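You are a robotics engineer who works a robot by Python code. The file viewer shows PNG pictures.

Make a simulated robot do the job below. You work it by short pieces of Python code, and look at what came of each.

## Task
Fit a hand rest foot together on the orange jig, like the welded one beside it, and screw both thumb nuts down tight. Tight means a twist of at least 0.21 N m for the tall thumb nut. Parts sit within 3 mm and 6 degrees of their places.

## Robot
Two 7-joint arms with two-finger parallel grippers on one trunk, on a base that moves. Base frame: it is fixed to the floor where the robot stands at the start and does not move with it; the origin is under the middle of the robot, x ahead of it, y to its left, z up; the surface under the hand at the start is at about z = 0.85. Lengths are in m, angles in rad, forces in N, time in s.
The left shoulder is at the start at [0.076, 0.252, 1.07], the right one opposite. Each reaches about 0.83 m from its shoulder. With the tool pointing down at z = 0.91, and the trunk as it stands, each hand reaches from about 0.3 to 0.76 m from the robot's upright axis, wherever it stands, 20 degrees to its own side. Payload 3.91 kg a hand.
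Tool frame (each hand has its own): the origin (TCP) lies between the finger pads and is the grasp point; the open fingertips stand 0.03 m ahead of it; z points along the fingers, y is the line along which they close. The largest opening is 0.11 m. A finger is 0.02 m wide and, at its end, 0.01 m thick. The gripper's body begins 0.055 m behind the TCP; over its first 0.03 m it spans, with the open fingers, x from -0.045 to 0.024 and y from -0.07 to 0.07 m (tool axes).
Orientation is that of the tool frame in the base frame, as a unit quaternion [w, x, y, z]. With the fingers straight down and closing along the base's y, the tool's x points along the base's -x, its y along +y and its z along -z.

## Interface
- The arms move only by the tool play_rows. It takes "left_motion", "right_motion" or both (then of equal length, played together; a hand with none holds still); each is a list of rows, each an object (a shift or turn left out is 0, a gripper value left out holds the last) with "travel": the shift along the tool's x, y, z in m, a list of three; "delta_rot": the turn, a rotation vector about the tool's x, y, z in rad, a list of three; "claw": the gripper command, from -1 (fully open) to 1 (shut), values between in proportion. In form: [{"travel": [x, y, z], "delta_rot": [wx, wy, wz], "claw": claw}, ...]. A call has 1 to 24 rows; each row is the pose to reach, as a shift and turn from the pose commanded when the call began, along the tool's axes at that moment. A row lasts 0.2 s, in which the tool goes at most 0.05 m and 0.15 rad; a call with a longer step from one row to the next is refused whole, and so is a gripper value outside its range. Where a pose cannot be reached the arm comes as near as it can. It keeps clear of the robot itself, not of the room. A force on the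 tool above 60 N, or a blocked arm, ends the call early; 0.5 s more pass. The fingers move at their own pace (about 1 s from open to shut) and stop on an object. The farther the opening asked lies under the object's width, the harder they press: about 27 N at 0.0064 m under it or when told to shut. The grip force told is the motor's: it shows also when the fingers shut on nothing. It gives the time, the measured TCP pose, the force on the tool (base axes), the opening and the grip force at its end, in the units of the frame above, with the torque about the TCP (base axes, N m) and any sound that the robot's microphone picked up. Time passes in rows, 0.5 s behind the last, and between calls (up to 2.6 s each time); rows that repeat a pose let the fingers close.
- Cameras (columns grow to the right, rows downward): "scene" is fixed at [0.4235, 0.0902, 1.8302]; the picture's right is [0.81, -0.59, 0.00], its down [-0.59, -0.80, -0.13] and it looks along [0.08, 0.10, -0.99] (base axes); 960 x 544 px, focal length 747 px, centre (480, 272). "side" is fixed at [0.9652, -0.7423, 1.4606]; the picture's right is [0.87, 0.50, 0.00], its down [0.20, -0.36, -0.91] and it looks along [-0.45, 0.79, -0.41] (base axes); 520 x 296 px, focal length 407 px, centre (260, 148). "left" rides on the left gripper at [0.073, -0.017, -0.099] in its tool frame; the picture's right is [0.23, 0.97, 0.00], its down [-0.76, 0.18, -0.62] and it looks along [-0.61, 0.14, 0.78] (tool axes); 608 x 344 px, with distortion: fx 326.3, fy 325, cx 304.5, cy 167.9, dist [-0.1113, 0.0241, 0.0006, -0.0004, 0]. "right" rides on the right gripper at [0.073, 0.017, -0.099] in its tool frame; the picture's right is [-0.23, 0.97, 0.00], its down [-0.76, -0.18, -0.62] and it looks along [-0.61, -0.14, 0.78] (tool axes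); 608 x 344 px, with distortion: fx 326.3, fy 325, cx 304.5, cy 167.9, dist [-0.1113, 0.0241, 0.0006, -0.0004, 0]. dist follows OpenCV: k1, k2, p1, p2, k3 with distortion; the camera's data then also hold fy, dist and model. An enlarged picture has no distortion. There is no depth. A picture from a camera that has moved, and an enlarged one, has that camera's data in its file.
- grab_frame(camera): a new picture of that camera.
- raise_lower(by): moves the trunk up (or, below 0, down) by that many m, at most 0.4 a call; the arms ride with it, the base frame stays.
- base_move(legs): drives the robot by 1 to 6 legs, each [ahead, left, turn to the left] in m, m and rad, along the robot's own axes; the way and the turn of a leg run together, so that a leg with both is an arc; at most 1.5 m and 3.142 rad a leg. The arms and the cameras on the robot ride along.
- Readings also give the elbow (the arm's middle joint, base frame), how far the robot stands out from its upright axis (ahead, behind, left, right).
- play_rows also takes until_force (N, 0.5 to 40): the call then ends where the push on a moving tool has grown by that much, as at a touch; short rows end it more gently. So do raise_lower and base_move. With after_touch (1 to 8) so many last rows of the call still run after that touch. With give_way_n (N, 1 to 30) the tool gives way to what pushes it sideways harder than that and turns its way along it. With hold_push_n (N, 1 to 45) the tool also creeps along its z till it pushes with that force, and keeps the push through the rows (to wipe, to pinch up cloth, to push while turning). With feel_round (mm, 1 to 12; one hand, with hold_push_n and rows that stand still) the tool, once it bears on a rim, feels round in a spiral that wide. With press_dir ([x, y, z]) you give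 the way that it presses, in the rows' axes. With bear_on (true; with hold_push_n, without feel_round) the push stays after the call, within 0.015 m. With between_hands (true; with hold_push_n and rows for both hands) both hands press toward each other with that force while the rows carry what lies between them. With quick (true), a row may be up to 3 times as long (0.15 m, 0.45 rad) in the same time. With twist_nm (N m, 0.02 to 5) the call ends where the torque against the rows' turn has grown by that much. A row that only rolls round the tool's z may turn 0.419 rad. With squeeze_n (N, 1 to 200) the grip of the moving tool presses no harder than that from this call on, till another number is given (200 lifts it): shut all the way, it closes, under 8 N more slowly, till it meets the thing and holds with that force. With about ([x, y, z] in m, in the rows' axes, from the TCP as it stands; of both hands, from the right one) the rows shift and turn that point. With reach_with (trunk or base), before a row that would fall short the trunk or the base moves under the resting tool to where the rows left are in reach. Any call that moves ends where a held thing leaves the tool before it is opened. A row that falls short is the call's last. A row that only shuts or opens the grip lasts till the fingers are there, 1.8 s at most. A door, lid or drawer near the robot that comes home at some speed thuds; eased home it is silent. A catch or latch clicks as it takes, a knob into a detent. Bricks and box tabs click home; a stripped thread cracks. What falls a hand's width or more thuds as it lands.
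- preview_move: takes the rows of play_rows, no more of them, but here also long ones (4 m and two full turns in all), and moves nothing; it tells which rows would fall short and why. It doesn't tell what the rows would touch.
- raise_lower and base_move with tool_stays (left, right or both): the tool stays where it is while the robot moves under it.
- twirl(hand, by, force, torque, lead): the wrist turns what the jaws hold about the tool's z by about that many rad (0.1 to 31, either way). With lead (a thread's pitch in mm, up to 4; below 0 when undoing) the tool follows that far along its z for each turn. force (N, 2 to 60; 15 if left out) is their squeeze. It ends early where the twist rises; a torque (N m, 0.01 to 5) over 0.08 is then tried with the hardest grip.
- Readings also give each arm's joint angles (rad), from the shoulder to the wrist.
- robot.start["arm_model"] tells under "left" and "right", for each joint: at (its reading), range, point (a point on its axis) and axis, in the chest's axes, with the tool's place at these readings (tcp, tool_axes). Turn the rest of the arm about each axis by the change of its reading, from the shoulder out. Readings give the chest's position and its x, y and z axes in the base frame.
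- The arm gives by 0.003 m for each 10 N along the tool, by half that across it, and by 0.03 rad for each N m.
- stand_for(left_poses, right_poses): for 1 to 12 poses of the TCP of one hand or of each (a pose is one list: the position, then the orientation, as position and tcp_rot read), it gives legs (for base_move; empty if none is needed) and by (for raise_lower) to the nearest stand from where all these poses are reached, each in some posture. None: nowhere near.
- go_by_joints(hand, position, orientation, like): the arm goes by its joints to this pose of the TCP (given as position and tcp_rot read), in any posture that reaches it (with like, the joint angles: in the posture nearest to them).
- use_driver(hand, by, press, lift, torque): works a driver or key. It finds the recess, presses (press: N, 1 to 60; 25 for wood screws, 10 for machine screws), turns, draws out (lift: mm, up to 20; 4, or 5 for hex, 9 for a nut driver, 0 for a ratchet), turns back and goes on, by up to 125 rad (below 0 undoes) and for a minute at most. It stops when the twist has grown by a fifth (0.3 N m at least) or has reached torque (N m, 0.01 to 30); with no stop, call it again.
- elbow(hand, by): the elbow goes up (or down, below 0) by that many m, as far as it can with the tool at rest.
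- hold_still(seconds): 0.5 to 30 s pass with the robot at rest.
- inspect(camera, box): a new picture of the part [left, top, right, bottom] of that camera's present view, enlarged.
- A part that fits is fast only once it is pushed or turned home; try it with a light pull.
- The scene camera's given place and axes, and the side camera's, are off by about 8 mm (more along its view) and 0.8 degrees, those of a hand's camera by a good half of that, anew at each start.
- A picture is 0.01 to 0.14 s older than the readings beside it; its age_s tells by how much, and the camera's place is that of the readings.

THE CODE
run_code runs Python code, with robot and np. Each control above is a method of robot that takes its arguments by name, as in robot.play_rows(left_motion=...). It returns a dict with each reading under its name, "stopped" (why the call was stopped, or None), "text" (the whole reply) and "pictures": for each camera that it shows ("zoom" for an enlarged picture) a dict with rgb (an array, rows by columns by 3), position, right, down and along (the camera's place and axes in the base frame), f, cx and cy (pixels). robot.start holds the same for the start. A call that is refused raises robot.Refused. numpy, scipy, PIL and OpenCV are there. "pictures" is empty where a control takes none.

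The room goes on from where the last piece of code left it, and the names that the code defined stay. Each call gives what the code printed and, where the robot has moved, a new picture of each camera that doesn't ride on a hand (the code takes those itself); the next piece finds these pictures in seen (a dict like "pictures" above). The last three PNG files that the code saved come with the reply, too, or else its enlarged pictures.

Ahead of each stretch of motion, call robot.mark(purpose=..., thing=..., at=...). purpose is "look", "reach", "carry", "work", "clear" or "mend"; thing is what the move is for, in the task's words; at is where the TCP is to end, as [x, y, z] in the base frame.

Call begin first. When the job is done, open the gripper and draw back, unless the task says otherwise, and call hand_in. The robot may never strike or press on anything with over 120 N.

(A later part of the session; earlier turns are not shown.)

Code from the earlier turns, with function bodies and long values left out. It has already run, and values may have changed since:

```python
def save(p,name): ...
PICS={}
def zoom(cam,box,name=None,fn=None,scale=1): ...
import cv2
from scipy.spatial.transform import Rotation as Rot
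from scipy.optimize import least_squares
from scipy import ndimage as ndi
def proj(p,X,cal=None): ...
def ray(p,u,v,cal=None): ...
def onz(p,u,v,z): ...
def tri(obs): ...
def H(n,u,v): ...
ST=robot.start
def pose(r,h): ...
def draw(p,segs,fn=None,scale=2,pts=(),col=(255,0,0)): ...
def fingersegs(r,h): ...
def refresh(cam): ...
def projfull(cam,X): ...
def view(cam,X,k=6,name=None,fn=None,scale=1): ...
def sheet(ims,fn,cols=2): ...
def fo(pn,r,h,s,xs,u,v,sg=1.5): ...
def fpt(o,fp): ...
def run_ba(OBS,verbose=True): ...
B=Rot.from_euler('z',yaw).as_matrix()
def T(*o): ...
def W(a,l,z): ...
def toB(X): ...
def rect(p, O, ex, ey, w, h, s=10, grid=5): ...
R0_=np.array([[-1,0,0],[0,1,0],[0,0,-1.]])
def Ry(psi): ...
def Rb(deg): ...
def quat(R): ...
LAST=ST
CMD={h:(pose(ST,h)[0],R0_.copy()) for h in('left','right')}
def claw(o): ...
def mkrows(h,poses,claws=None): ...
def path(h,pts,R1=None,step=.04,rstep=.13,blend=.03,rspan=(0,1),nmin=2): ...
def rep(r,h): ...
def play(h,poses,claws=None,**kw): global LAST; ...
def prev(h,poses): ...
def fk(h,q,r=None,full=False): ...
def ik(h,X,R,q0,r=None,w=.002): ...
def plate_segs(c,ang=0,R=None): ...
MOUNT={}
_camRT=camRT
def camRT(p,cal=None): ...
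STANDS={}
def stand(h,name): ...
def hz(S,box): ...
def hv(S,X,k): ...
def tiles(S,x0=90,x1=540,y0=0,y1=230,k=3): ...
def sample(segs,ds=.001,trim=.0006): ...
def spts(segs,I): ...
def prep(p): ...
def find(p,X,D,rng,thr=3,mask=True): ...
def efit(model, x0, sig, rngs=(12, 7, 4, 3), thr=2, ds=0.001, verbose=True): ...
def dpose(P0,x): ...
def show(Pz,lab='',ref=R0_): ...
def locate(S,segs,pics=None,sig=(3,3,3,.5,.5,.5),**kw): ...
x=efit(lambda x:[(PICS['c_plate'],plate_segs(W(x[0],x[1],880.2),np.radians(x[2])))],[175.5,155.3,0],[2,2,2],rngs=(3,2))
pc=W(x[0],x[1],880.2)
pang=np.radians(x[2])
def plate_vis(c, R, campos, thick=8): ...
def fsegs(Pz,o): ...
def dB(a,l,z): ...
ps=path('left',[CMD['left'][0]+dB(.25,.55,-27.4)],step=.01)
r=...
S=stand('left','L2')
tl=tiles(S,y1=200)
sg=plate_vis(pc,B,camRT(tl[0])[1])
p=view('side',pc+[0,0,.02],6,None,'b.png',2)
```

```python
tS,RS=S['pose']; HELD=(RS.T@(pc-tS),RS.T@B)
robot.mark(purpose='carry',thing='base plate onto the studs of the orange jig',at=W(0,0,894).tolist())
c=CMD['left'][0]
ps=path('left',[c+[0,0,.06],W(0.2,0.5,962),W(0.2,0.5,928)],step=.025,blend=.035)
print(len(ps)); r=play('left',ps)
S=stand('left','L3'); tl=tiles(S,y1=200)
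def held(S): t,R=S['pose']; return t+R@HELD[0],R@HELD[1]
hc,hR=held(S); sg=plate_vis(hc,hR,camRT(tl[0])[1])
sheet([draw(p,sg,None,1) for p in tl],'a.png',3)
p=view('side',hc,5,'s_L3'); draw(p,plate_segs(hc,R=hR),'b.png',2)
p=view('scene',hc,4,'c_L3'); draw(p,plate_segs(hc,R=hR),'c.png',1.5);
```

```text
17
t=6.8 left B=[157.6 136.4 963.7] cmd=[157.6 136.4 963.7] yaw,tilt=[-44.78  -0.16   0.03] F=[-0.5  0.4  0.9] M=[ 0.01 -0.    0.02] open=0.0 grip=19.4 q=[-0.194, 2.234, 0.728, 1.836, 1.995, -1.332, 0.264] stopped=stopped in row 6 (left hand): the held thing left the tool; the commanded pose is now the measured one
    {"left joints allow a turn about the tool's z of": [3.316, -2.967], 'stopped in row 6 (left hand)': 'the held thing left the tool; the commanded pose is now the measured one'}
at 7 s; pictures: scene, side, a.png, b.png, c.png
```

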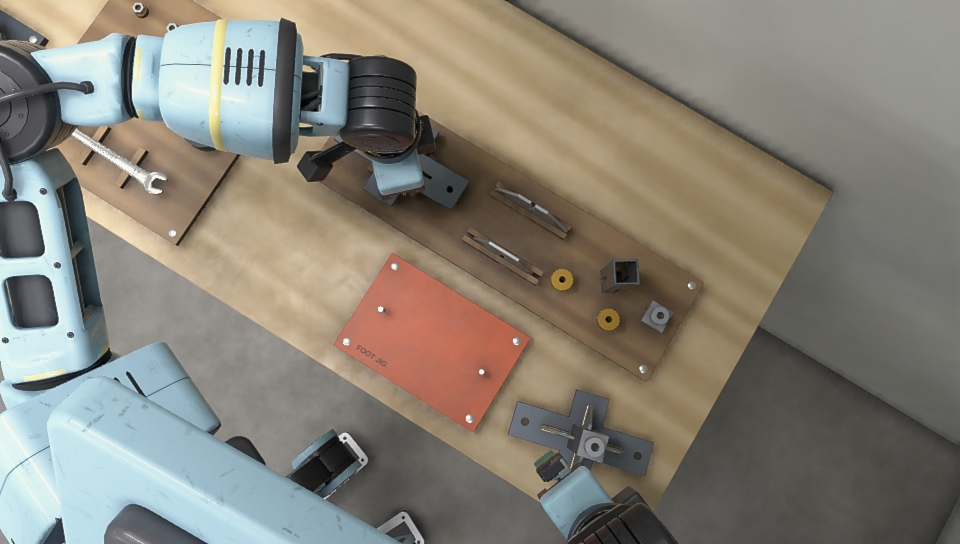

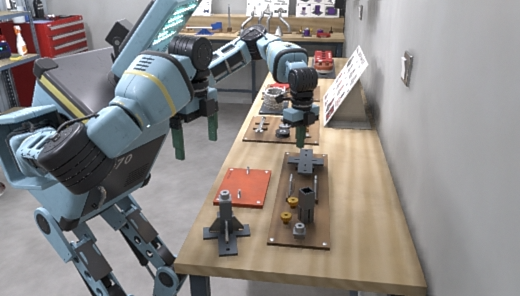

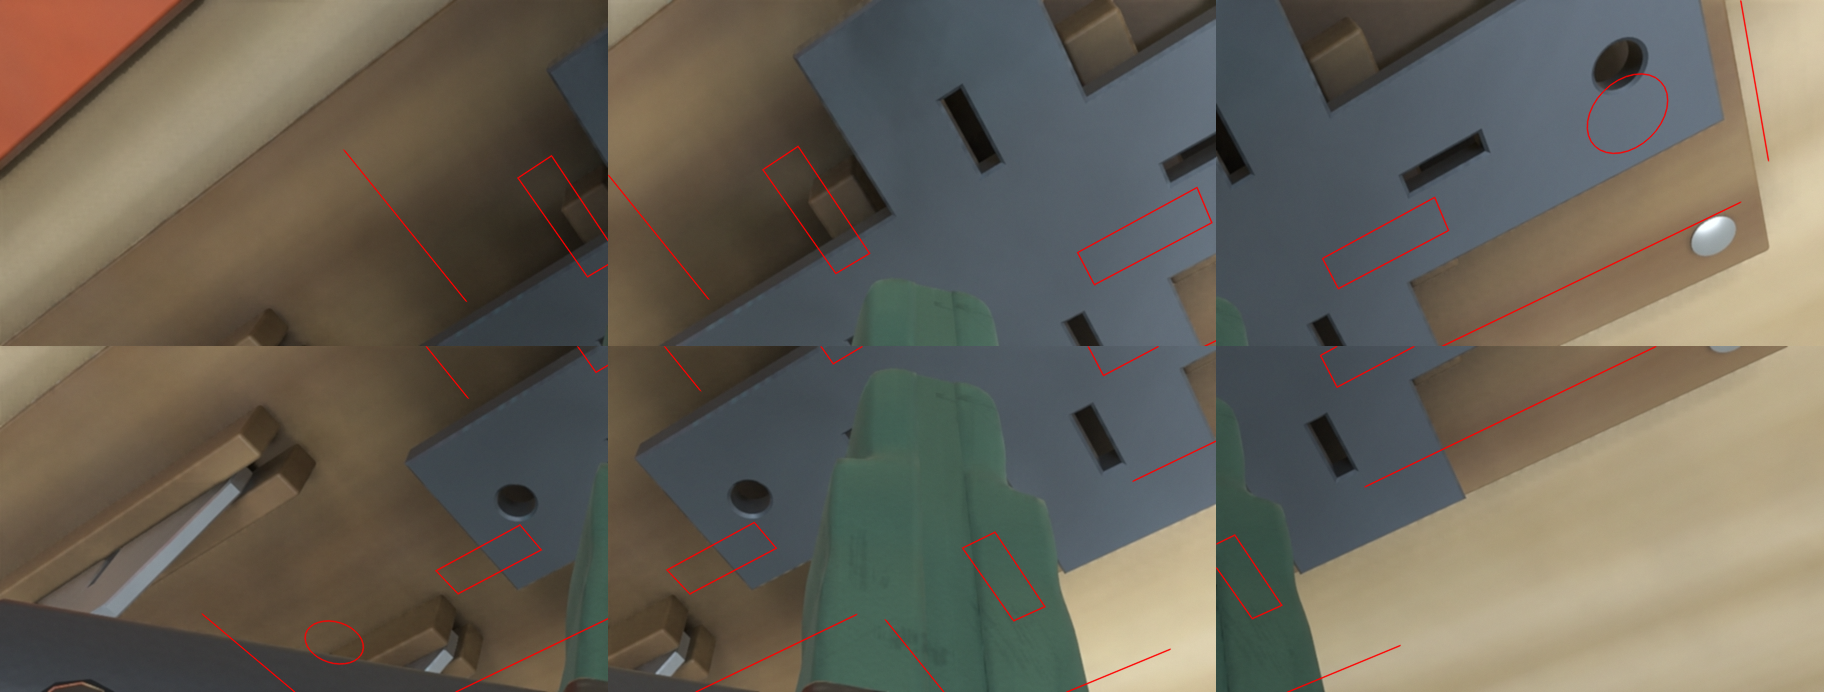

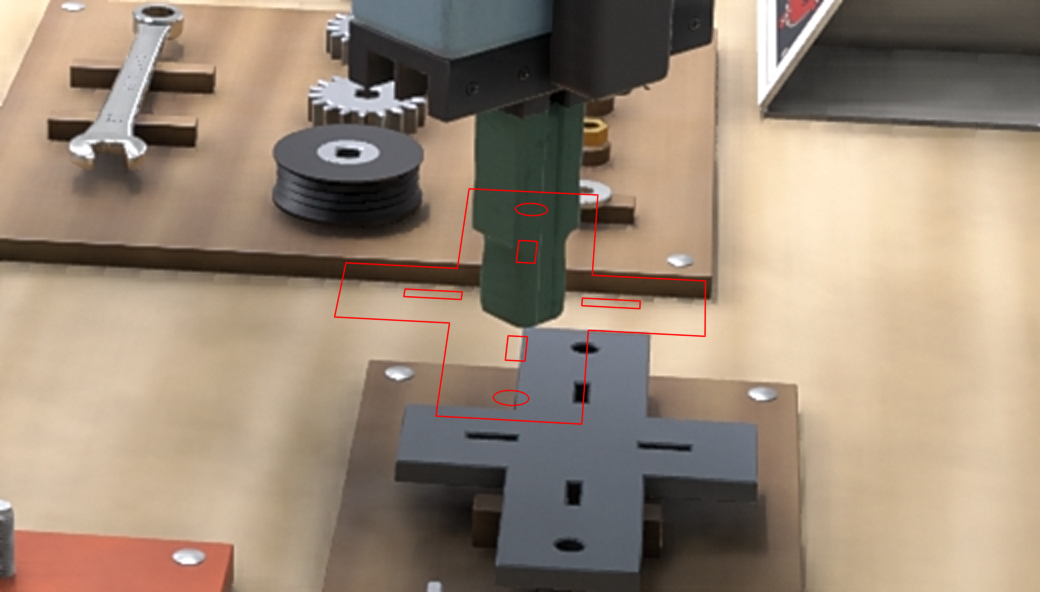

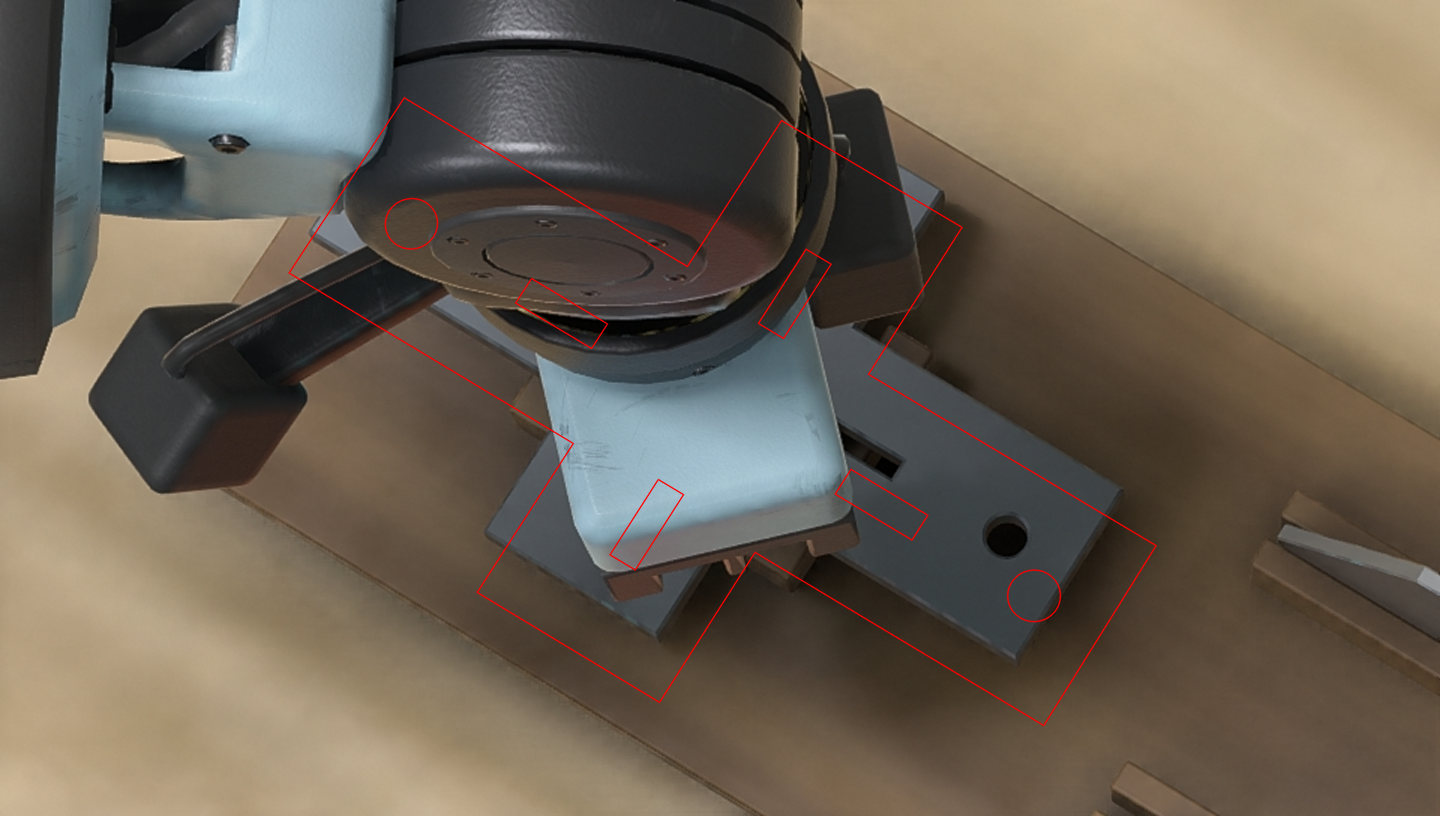

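```python
def m(x):
    c=W(x[0],x[1],880.2); R=B@Rot.from_euler('z',x[2],degrees=True).as_matrix()
    return [(PICS['c_L3'],plate_segs(c,R=R)),(PICS['s_L3'],plate_segs(c,R=R))]
print(toB(onz(PICS['c_L3'],1005.5/1.5,535/1.5,.8802)))
x=efit(m,[176,158.3,0],[3,3,3],rngs=(8,5,3,2))
pc=W(x[0],x[1],880.2); pang=np.radians(x[2]); pR=B@Rot.from_euler('z',pang).as_matrix()
draw(PICS['c_L3'],plate_segs(pc,pang),'b.png',1.5)
sg=plate_vis(pc,pR,camRT(tl[0])[1])
locate(S,sg,sig=(3,3,3,.5,.05,.05)); locate(S,sg,sig=(3,3,3,1,1,1),rngs=(4,3,2),thr=1)
sheet([draw(p,sg,None,1) for p in tl],'a.png',3)
for X in(W(209,158,903),W(33,0,893),W(33,0,960)):
    q,e,mg=ik('left',X,Rb(0),LAST['left_joint angles']); print(q.round(2),e,mg.min())
```

```text
[177.1712  83.2807 880.2   ]
fit [177.09 157.29   0.32] n [450, 825] med px 0.51
fit [-0.12  2.05 -0.23 -0.01 -0.   -0.03] n [17, 112, 180, 76, 156, 85] med px 0.27
tool seen [157.45 138.4  963.47] yaw,rotL,rotA [-44.81  -0.16   0.02]
cmd [157.57 136.35 963.7 ] yaw,rotL,rotA [-45.   0.  -0.]
read [157.57 136.35 963.7 ] yaw,rotL,rotA [-44.78  -0.16   0.03]
fit [-0.07  0.07 -0.02 -0.03 -0.03 -0.04] n [8, 114, 192, 79, 161, 87] med px 0.27
tool seen [157.38 138.48 963.46] yaw,rotL,rotA [-44.85  -0.19  -0.01]
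cmd [157.57 136.35 963.7 ] yaw,rotL,rotA [-45.   0.  -0.]
read [157.57 136.35 963.7 ] yaw,rotL,rotA [-44.78  -0.16   0.03]
[-0.47  2.2   0.86  1.65  1.87 -1.31  0.93] 1.0469123886005234e-05 0.369039984478273
[-0.62  2.45  1.15  2.12  1.76 -1.29  1.71] 1.991894355886889e-05 0.11985421701884169
[-0.49  2.44  1.21  2.08  1.92 -1.38  1.65] 1.919575707096197e-05 0.12722485991172672
at 7 s; pictures: b.png, a.png
```

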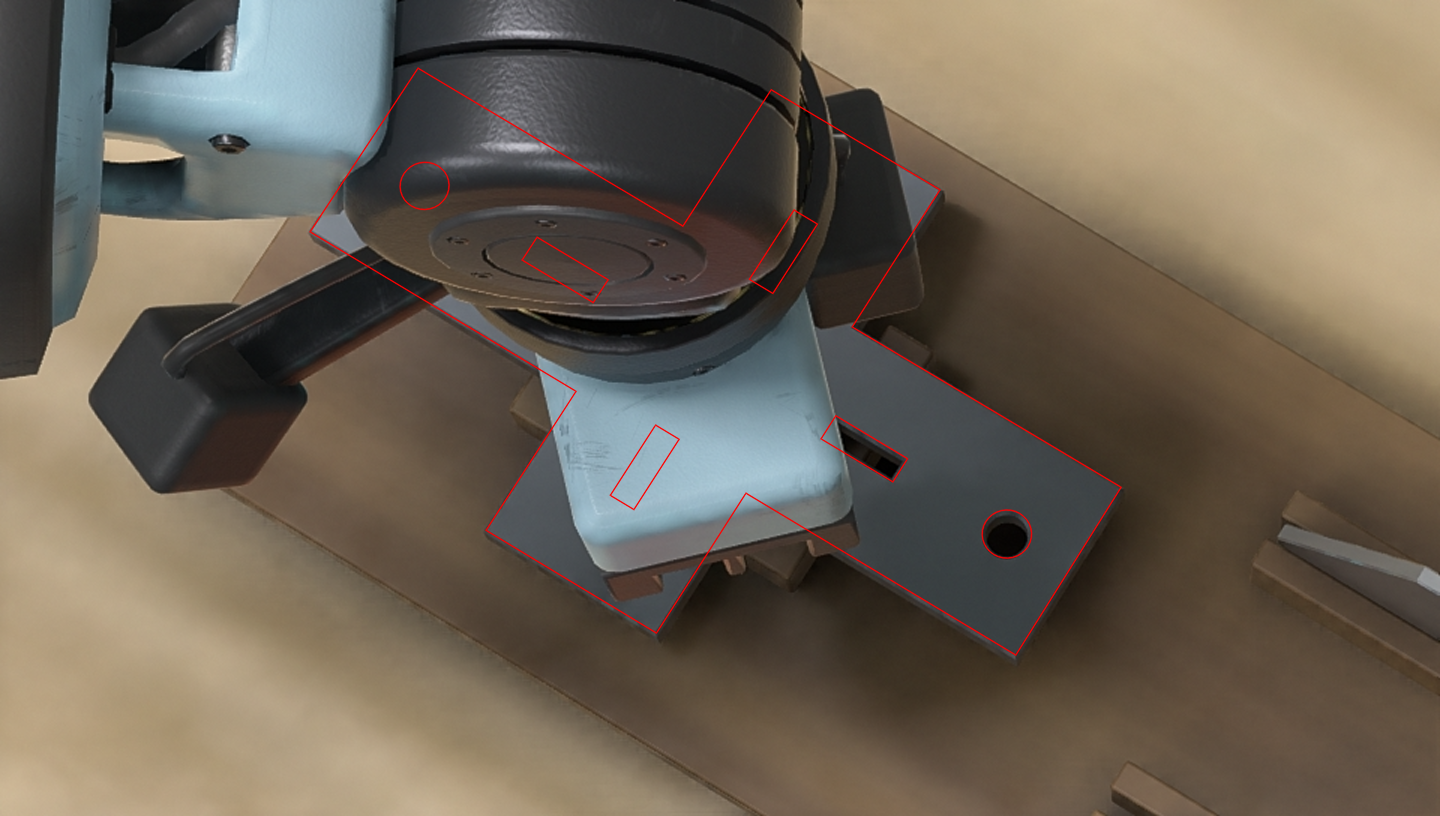

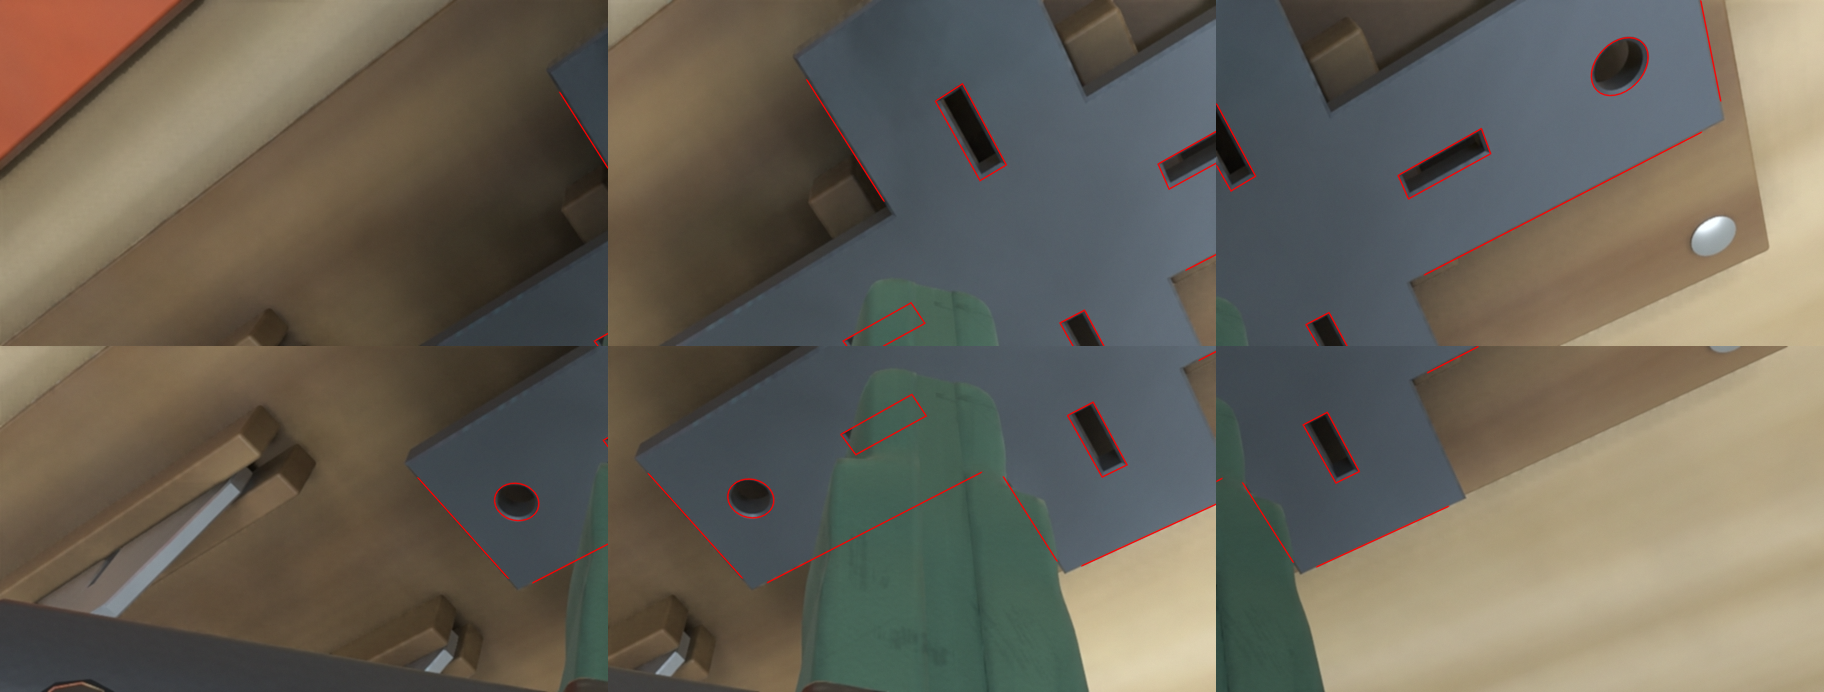

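```python
CMD['left']=(S['pose'][0].copy(),pose(LAST,'left')[1])
g=pc+pR@[.0332,0,0]
robot.mark(purpose='mend',thing='base plate: grip it anew with the flat pads after it slipped',at=(g+[0,0,.023]).tolist())
ps=path('left',[g+[0,0,.065],g+[0,0,.036]],Rb(np.degrees(pang)),step=.025,blend=.02)
r=play('left',ps,[claw(.058)]*len(ps))
S=stand('left','L4'); tl=tiles(S,y1=200); sg=plate_vis(pc,pR,camRT(tl[0])[1])
locate(S,sg,sig=(3,3,3,.5,.05,.05)); locate(S,sg,sig=(3,3,3,1,1,1),rngs=(4,3,2),thr=1)
sheet([draw(p,sg,None,1) for p in tl],'a.png',3)
p=view('side',g,6); draw(p,fsegs(S['pose'],r['left_opening']),'b.png',2);
```

```text
t=8.9 left B=[210.6 156.4 916.7] cmd=[210.3 157.5 916.2] yaw,tilt=[0.3  0.18 0.27] F=[0.3 0.3 0. ] M=[ 0.01 -0.    0.03] open=0.0582 grip=0.1 q=[-0.297, 2.307, 0.611, 1.642, 2.035, -1.199, 0.871] stopped=None
    {"left joints allow a turn about the tool's z of": [3.84, -2.269]}
fit [ 0.58 -0.33 -0.87 -0.03 -0.05  0.02] n [129, 146, 135, 10, 118, 115] med px 0.3
tool seen [210.87 157.15 915.33] yaw,rotL,rotA [0.32 0.14 0.23]
cmd [210.29 157.48 916.2 ] yaw,rotL,rotA [ 0.32  0.   -0.  ]
read [210.55 156.36 916.7 ] yaw,rotL,rotA [0.3  0.18 0.27]
fit [-0.27 -0.06  0.13  0.07 -0.43  0.03] n [117, 157, 148, 10, 103, 101] med px 0.25
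tool seen [210.6  157.09 915.46] yaw,rotL,rotA [ 0.36 -0.29  0.31]
cmd [210.29 157.48 916.2 ] yaw,rotL,rotA [ 0.32  0.   -0.  ]
read [210.55 156.36 916.7 ] yaw,rotL,rotA [0.3  0.18 0.27]
at 9 s; pictures: scene, side, a.png, b.png
```

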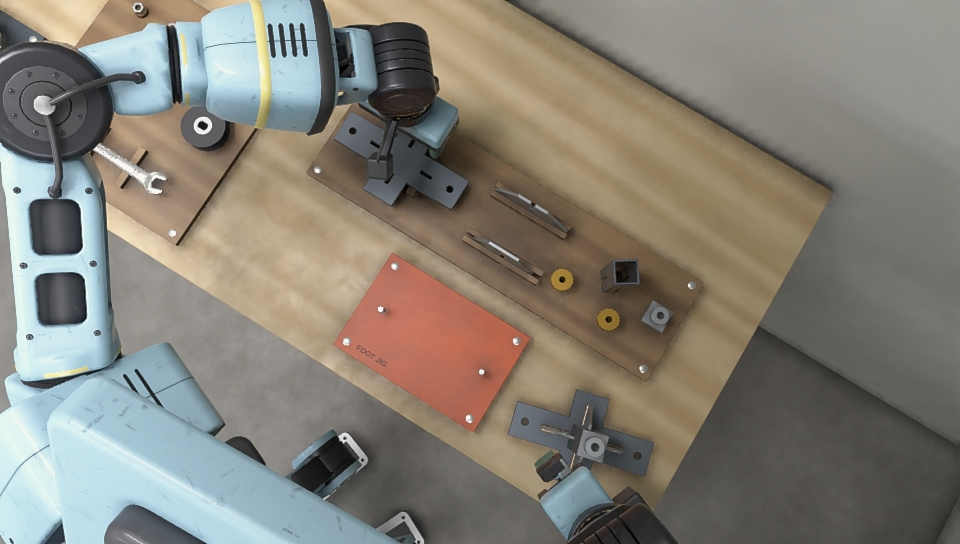

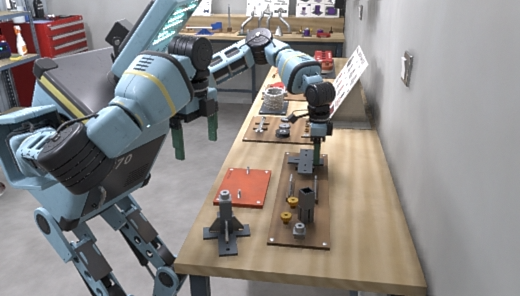

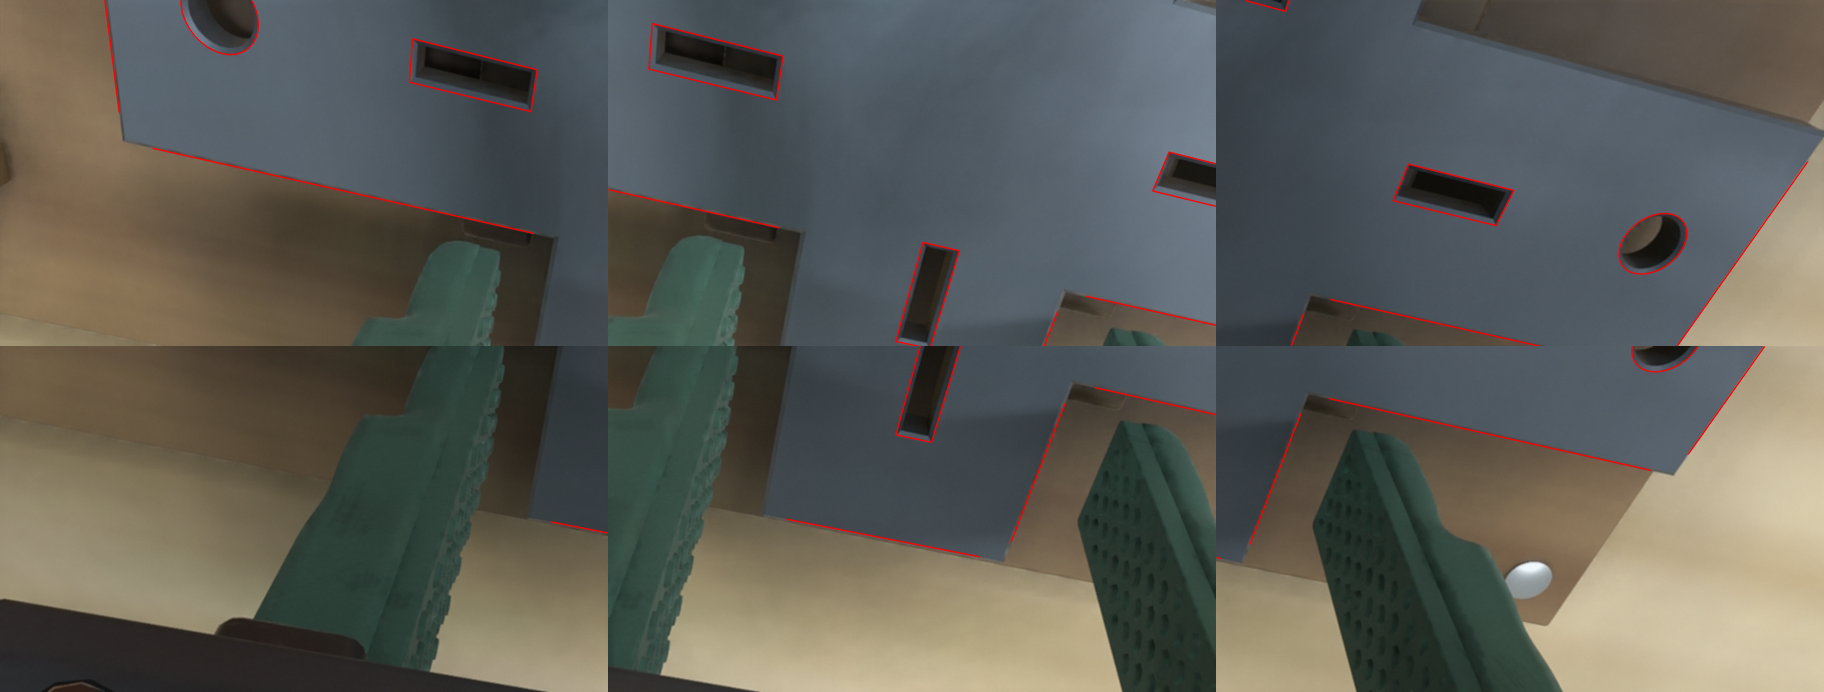

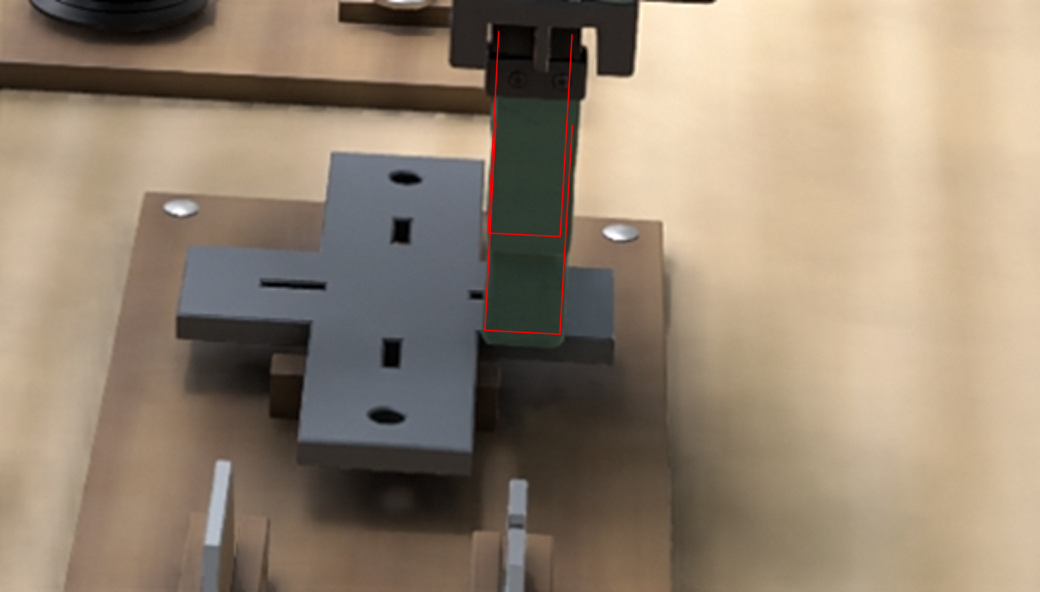

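```python
c,R=CMD['left']
ps=[(c+dB(0,.3,-d),R) for d in(4,8,10,11,12,13,14,15,16,17,18)]
r=play('left',ps,until_force=2.5); print(r['text'][-400:])
S=stand('left','L5'); tl=tiles(S,y1=200); sg=plate_vis(pc,pR,camRT(tl[0])[1])
locate(S,sg,sig=(3,3,3,.5,.05,.05),rngs=(20,12,7,4,3)); locate(S,sg,sig=(3,3,3,1,1,1),rngs=(4,3,2),thr=1)
sheet([draw(p,sg,None,1) for p in tl],'a.png',3)
p=view('side',g,8); draw(p,fsegs(S['pose'],r['left_opening']),'b.png',2);
```

```text
t=11.2 left B=[209.5 156.2 903.6] cmd=[209.5 156.2 903.6] yaw,tilt=[0.19 0.09 0.13] F=[-0.3  0.3  0.3] M=[0.   0.   0.04] open=0.0579 grip=0.0 q=[-0.318, 2.306, 0.606, 1.649, 2.023, -1.171, 0.878] stopped=stopped in row 9 (left hand): the force on the tool changed by as much as was asked; the commanded pose now lies on the row's line, as far along as the tool got
    {"left joints allow a turn about the tool's z of": [3.84, -2.269], 'stopped in row 9 (left hand)': "the force on the tool changed by as much as was asked; the commanded pose now lies on the row's line, as far along as the tool got"}
l left (down, up): [-0.333, 0.182]
robot x, y, heading: [-0.002, 0.0039, -0.003]
stands out: [0.589, 0.31, 0.567, 0.425]
chest position: [0.0579, -0.0002, 1.0801]
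chest axes: [[0.8498, 0.0, -0.5271], [0.0, 1.0, 0.0], [0.5271, 0.0, 0.8498]]
stopped in row 9 (left hand): the force on the tool changed by as much as was asked; the commanded pose now lies on the row's line, as far along as the tool got
fit [ 0.84  1.22 -0.71 -0.01 -0.04  0.05] n [128, 88, 87, 13, 115, 120] med px 0.25
tool seen [210.38 157.44 902.89] yaw,rotL,rotA [0.24 0.05 0.12]
cmd [209.53 156.22 903.6 ] yaw,rotL,rotA [ 0.32  0.   -0.  ]
read [209.53 156.22 903.6 ] yaw,rotL,rotA [0.19 0.09 0.13]
fit [-0.08 -0.02  0.03  0.05 -0.2   0.04] n [129, 96, 91, 14, 109, 118] med px 0.24
tool seen [210.29 157.42 902.92] yaw,rotL,rotA [ 0.28 -0.15  0.17]
cmd [209.53 156.22 903.6 ] yaw,rotL,rotA [ 0.32  0.   -0.  ]
read [209.53 156.22 903.6 ] yaw,rotL,rotA [0.19 0.09 0.13]
at 11 s; pictures: scene, side, a.png, b.png
```

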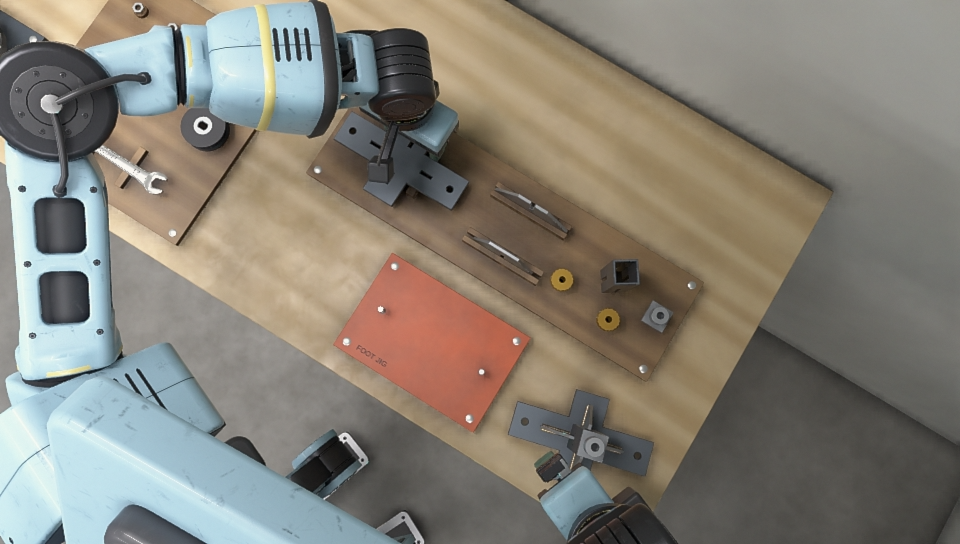

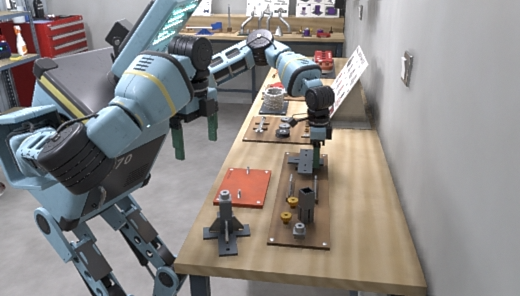

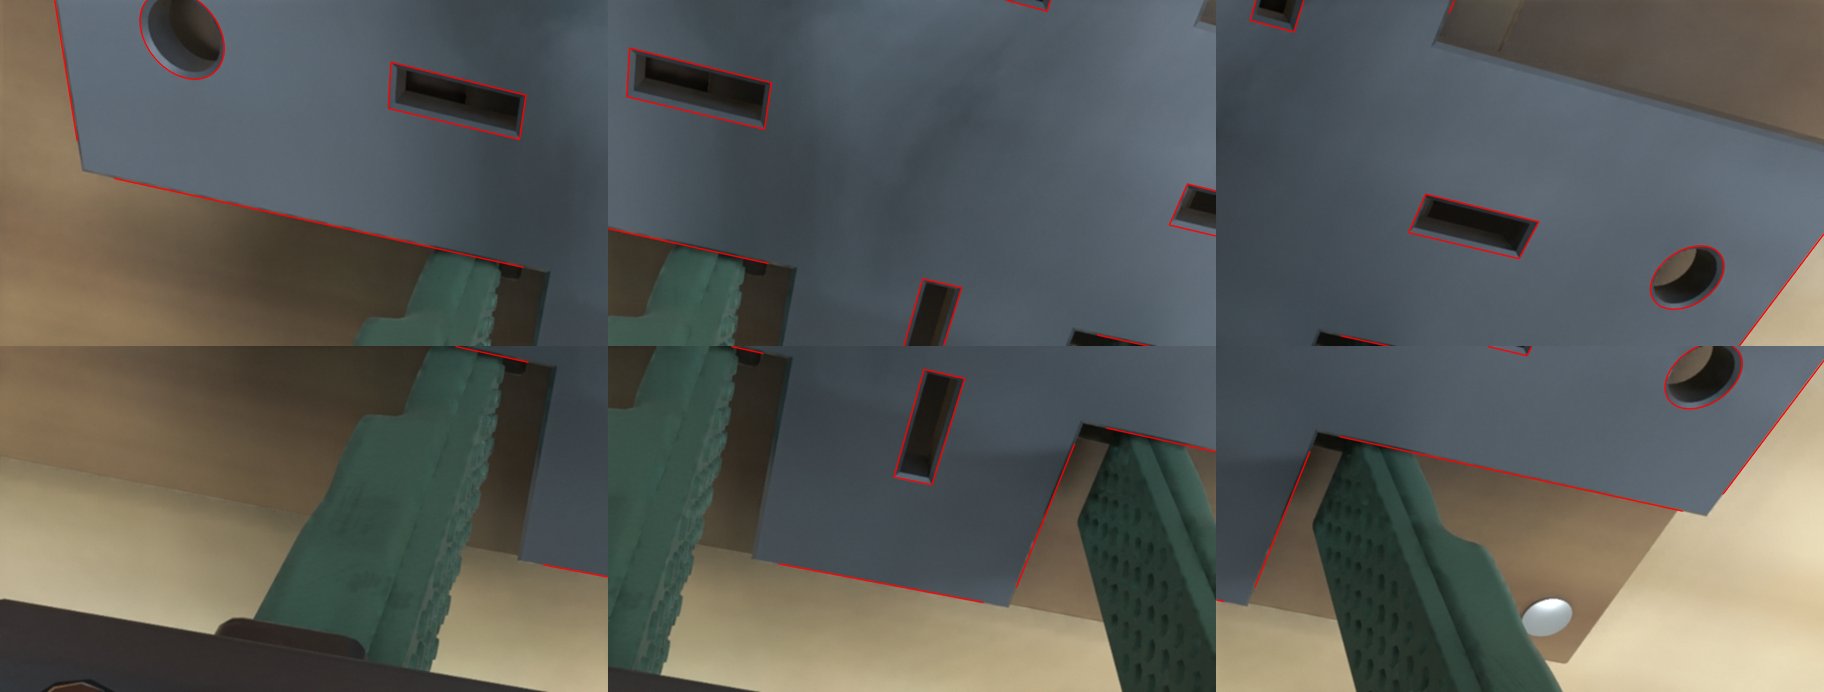

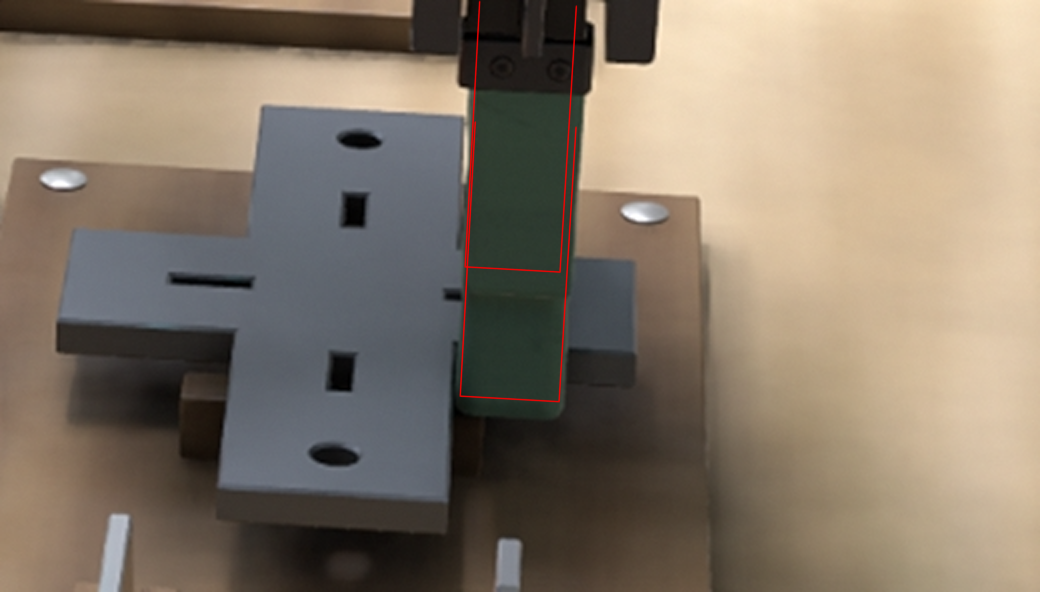

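```python
CMD['left']=(S['pose'][0].copy(),CMD['left'][1])
r=play('left',[CMD['left']],[1])
def inhand(S,segf,H0,pics=None,sig=(2,2,3,3,3,1),rngs=(12,7,4,3,2),**kw):
    t,R=S['pose']; P0=(t+R@H0[0],R@H0[1]); pics=S['pics'] if pics is None else pics; cp=camRT(pics[0])[1]
    loc=[(s-P0[0])@P0[1] for s in segf(P0[0],P0[1],cp)]
    def model(x):
        c,Rr=dpose(P0,x); sg=[s@Rr.T+c for s in loc]; return [(p,sg) for p in pics]
    x=efit(model,np.zeros(6),sig,rngs=rngs,**kw); Pz=dpose(P0,x); show(Pz,'part',np.eye(3))
    return (R.T@(Pz[0]-t),R.T@Pz[1]),model(x)[0][1]
tS,RS=S['pose']; HELD=(RS.T@(pc-tS),RS.T@pR)
c,R=CMD['left']
robot.mark(purpose='carry',thing='base plate onto the studs of the orange jig',at=W(33,0,893).tolist())
r=play('left',[(c+dB(0,0,d),R) for d in(1.5,3.5,5.5,7)])
S=stand('left','L6'); tl=tiles(S,y1=200)
H1,sg=inhand(S,plate_vis,HELD); print(HELD[0],H1[0])
sheet([draw(p,sg,None,1) for p in tl],'a.png',3)
p=view('side',pc,8,None,'b.png',2)
```

```text
t=12.3 left B=[209.5 156.1 903.6] cmd=[210.3 157.4 902.9] yaw,tilt=[0.19 0.09 0.13] F=[ 0.4  0.9 -0.5] M=[-0.03 -0.08 -0.01] open=0.0441 grip=27.3 q=[-0.318, 2.306, 0.606, 1.649, 2.023, -1.171, 0.876] stopped=None
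    {'left_mean force': [-0.21, -0.08, 0.29], 'right_mean force': [0.07, 0.22, -0.06], "left joints allow a turn about the tool's z of": [3.84, -2.269]}
t=13.3 left B=[209.5 157.1 907.3] cmd=[210.3 157.4 909.9] yaw,tilt=[ 0.19 -0.25  0.07] F=[-0.   0.5 -6.3] M=[ 0.01 -0.23  0.03] open=0.0441 grip=26.8 q=[-0.305, 2.304, 0.604, 1.656, 2.019, -1.175, 0.881] stopped=None
    {"left joints allow a turn about the tool's z of": [3.84, -2.269]}
fit [ 0.01 -0.04 -0.03 -0.   -0.06 -0.03] n [130, 91, 86, 12, 90, 100] med px 0.24
part [177.14 157.26 887.12] yaw,rotL,rotA [ 0.21 -0.16 -0.1 ]
[ 0.0333 -0.      0.0226] [ 0.0333 -0.0001  0.0227]
at 13 s; pictures: scene, side, a.png, b.png
```

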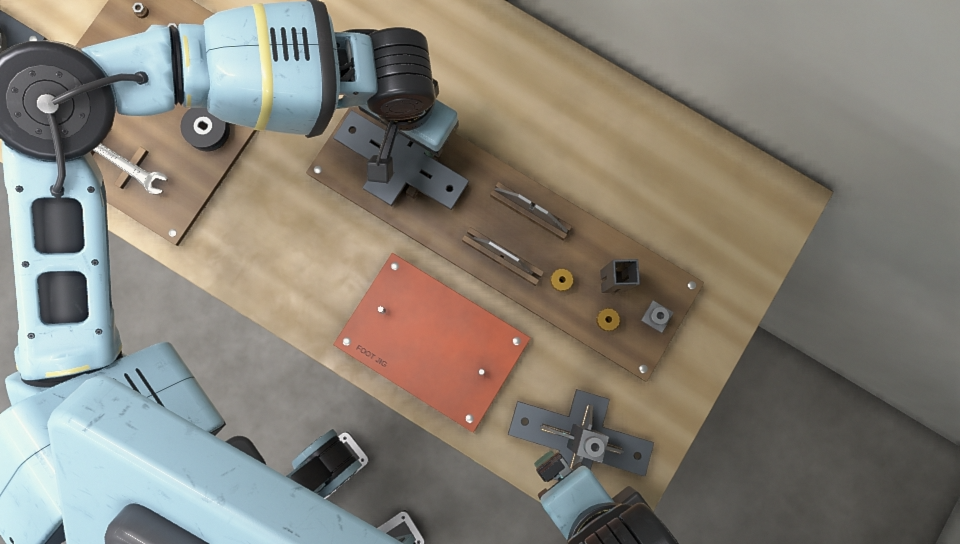

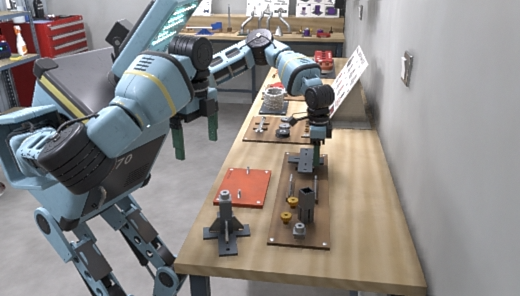

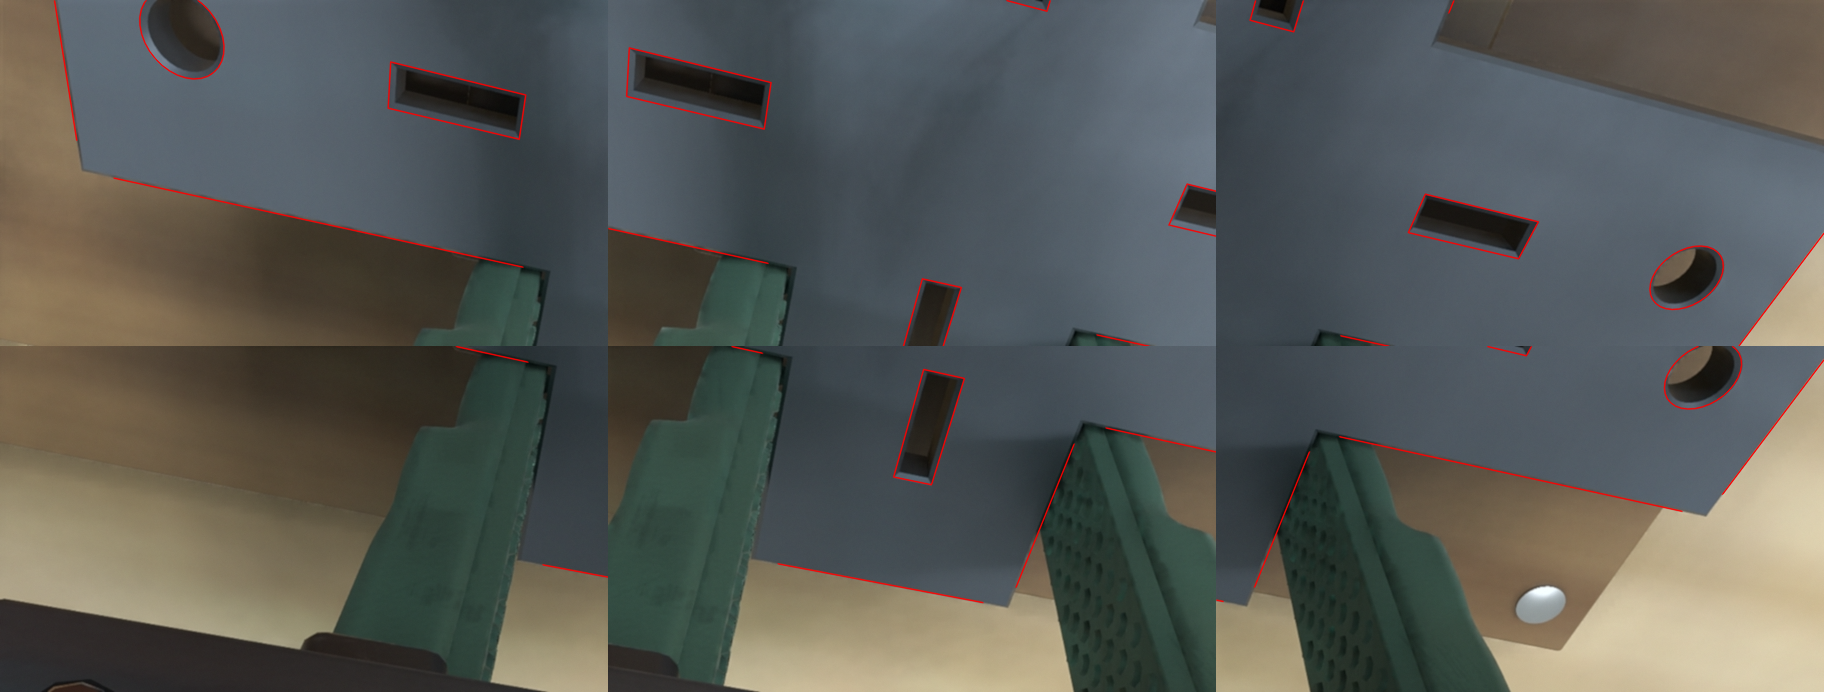

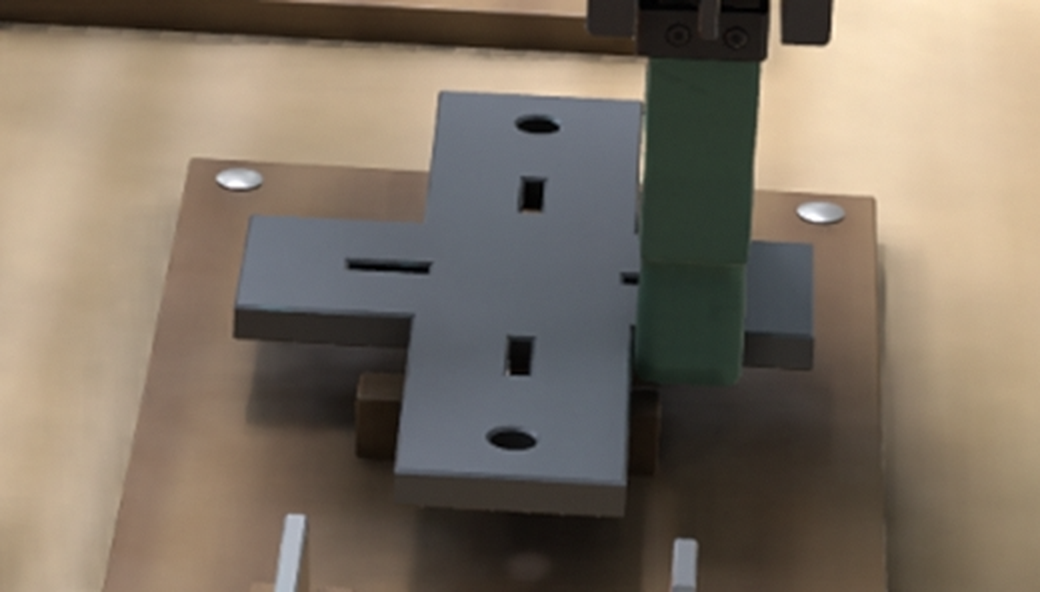

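```python
HELD=H1
c,R=CMD['left']
ps=path('left',[W(205,156,930),W(123,112,936),W(33.2,0,934),W(33.2,0,923.5)],Rb(0.05),step=.018,blend=.04)
print(len(ps)); r=play('left',ps)
S=stand('left','L7'); tl=tiles(S,x0=20,x1=600,y1=200)
H1,sg=inhand(S,plate_vis,HELD); print(HELD[0],H1[0])
JZ=861.9
def jig_segs():
    o=[W(69.7,104.6,JZ),W(69.7,-104.6,JZ),W(-69.7,-104.6,JZ),W(-69.7,104.6,JZ),W(69.7,104.6,JZ)]
    th=np.linspace(0,2*np.pi,33)
    return [np.array(o)]+[np.array([W(sa*57.2+4.9*np.cos(t),sl*92.2+4.9*np.sin(t),863) for t in th]) for sa in(-1,1) for sl in(-1,1)]
sheet([draw(p,sg+jig_segs(),None,1) for p in tl],'a.png',3)
hc,hR=held(S)
p=view('side',hc,5,'s_L7'); draw(p,plate_segs(hc,R=hR),'b.png',2)
p=view('scene',hc,4,'c_L7'); draw(p,plate_segs(hc,R=hR)+jig_segs(),'c.png',1.5);
```

```text
20
t=17.8 left B=[ 33.8  -0.1 924.1] cmd=[ 33.2   0.  923.5] yaw,tilt=[-0.03  0.11  0.02] F=[-0.4  0.4 -8.2] M=[-0.   -0.25 -0.03] open=0.0441 grip=27.5 q=[-0.485, 2.463, 1.096, 2.108, 1.871, -1.269, 1.66] stopped=None
    {"left joints allow a turn about the tool's z of": [4.712, -1.396]}
fit [-0.01  0.   -0.08  0.04 -0.21 -0.01] n [98, 100, 106, 0, 94, 125] med px 0.25
part [ -0.1   -0.05 900.82] yaw,rotL,rotA [-0.02 -0.01 -0.11]
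[ 0.0333 -0.0001  0.0227] [ 0.0333 -0.0001  0.0227]
at 18 s; pictures: scene, side, a.png, b.png, c.png
```

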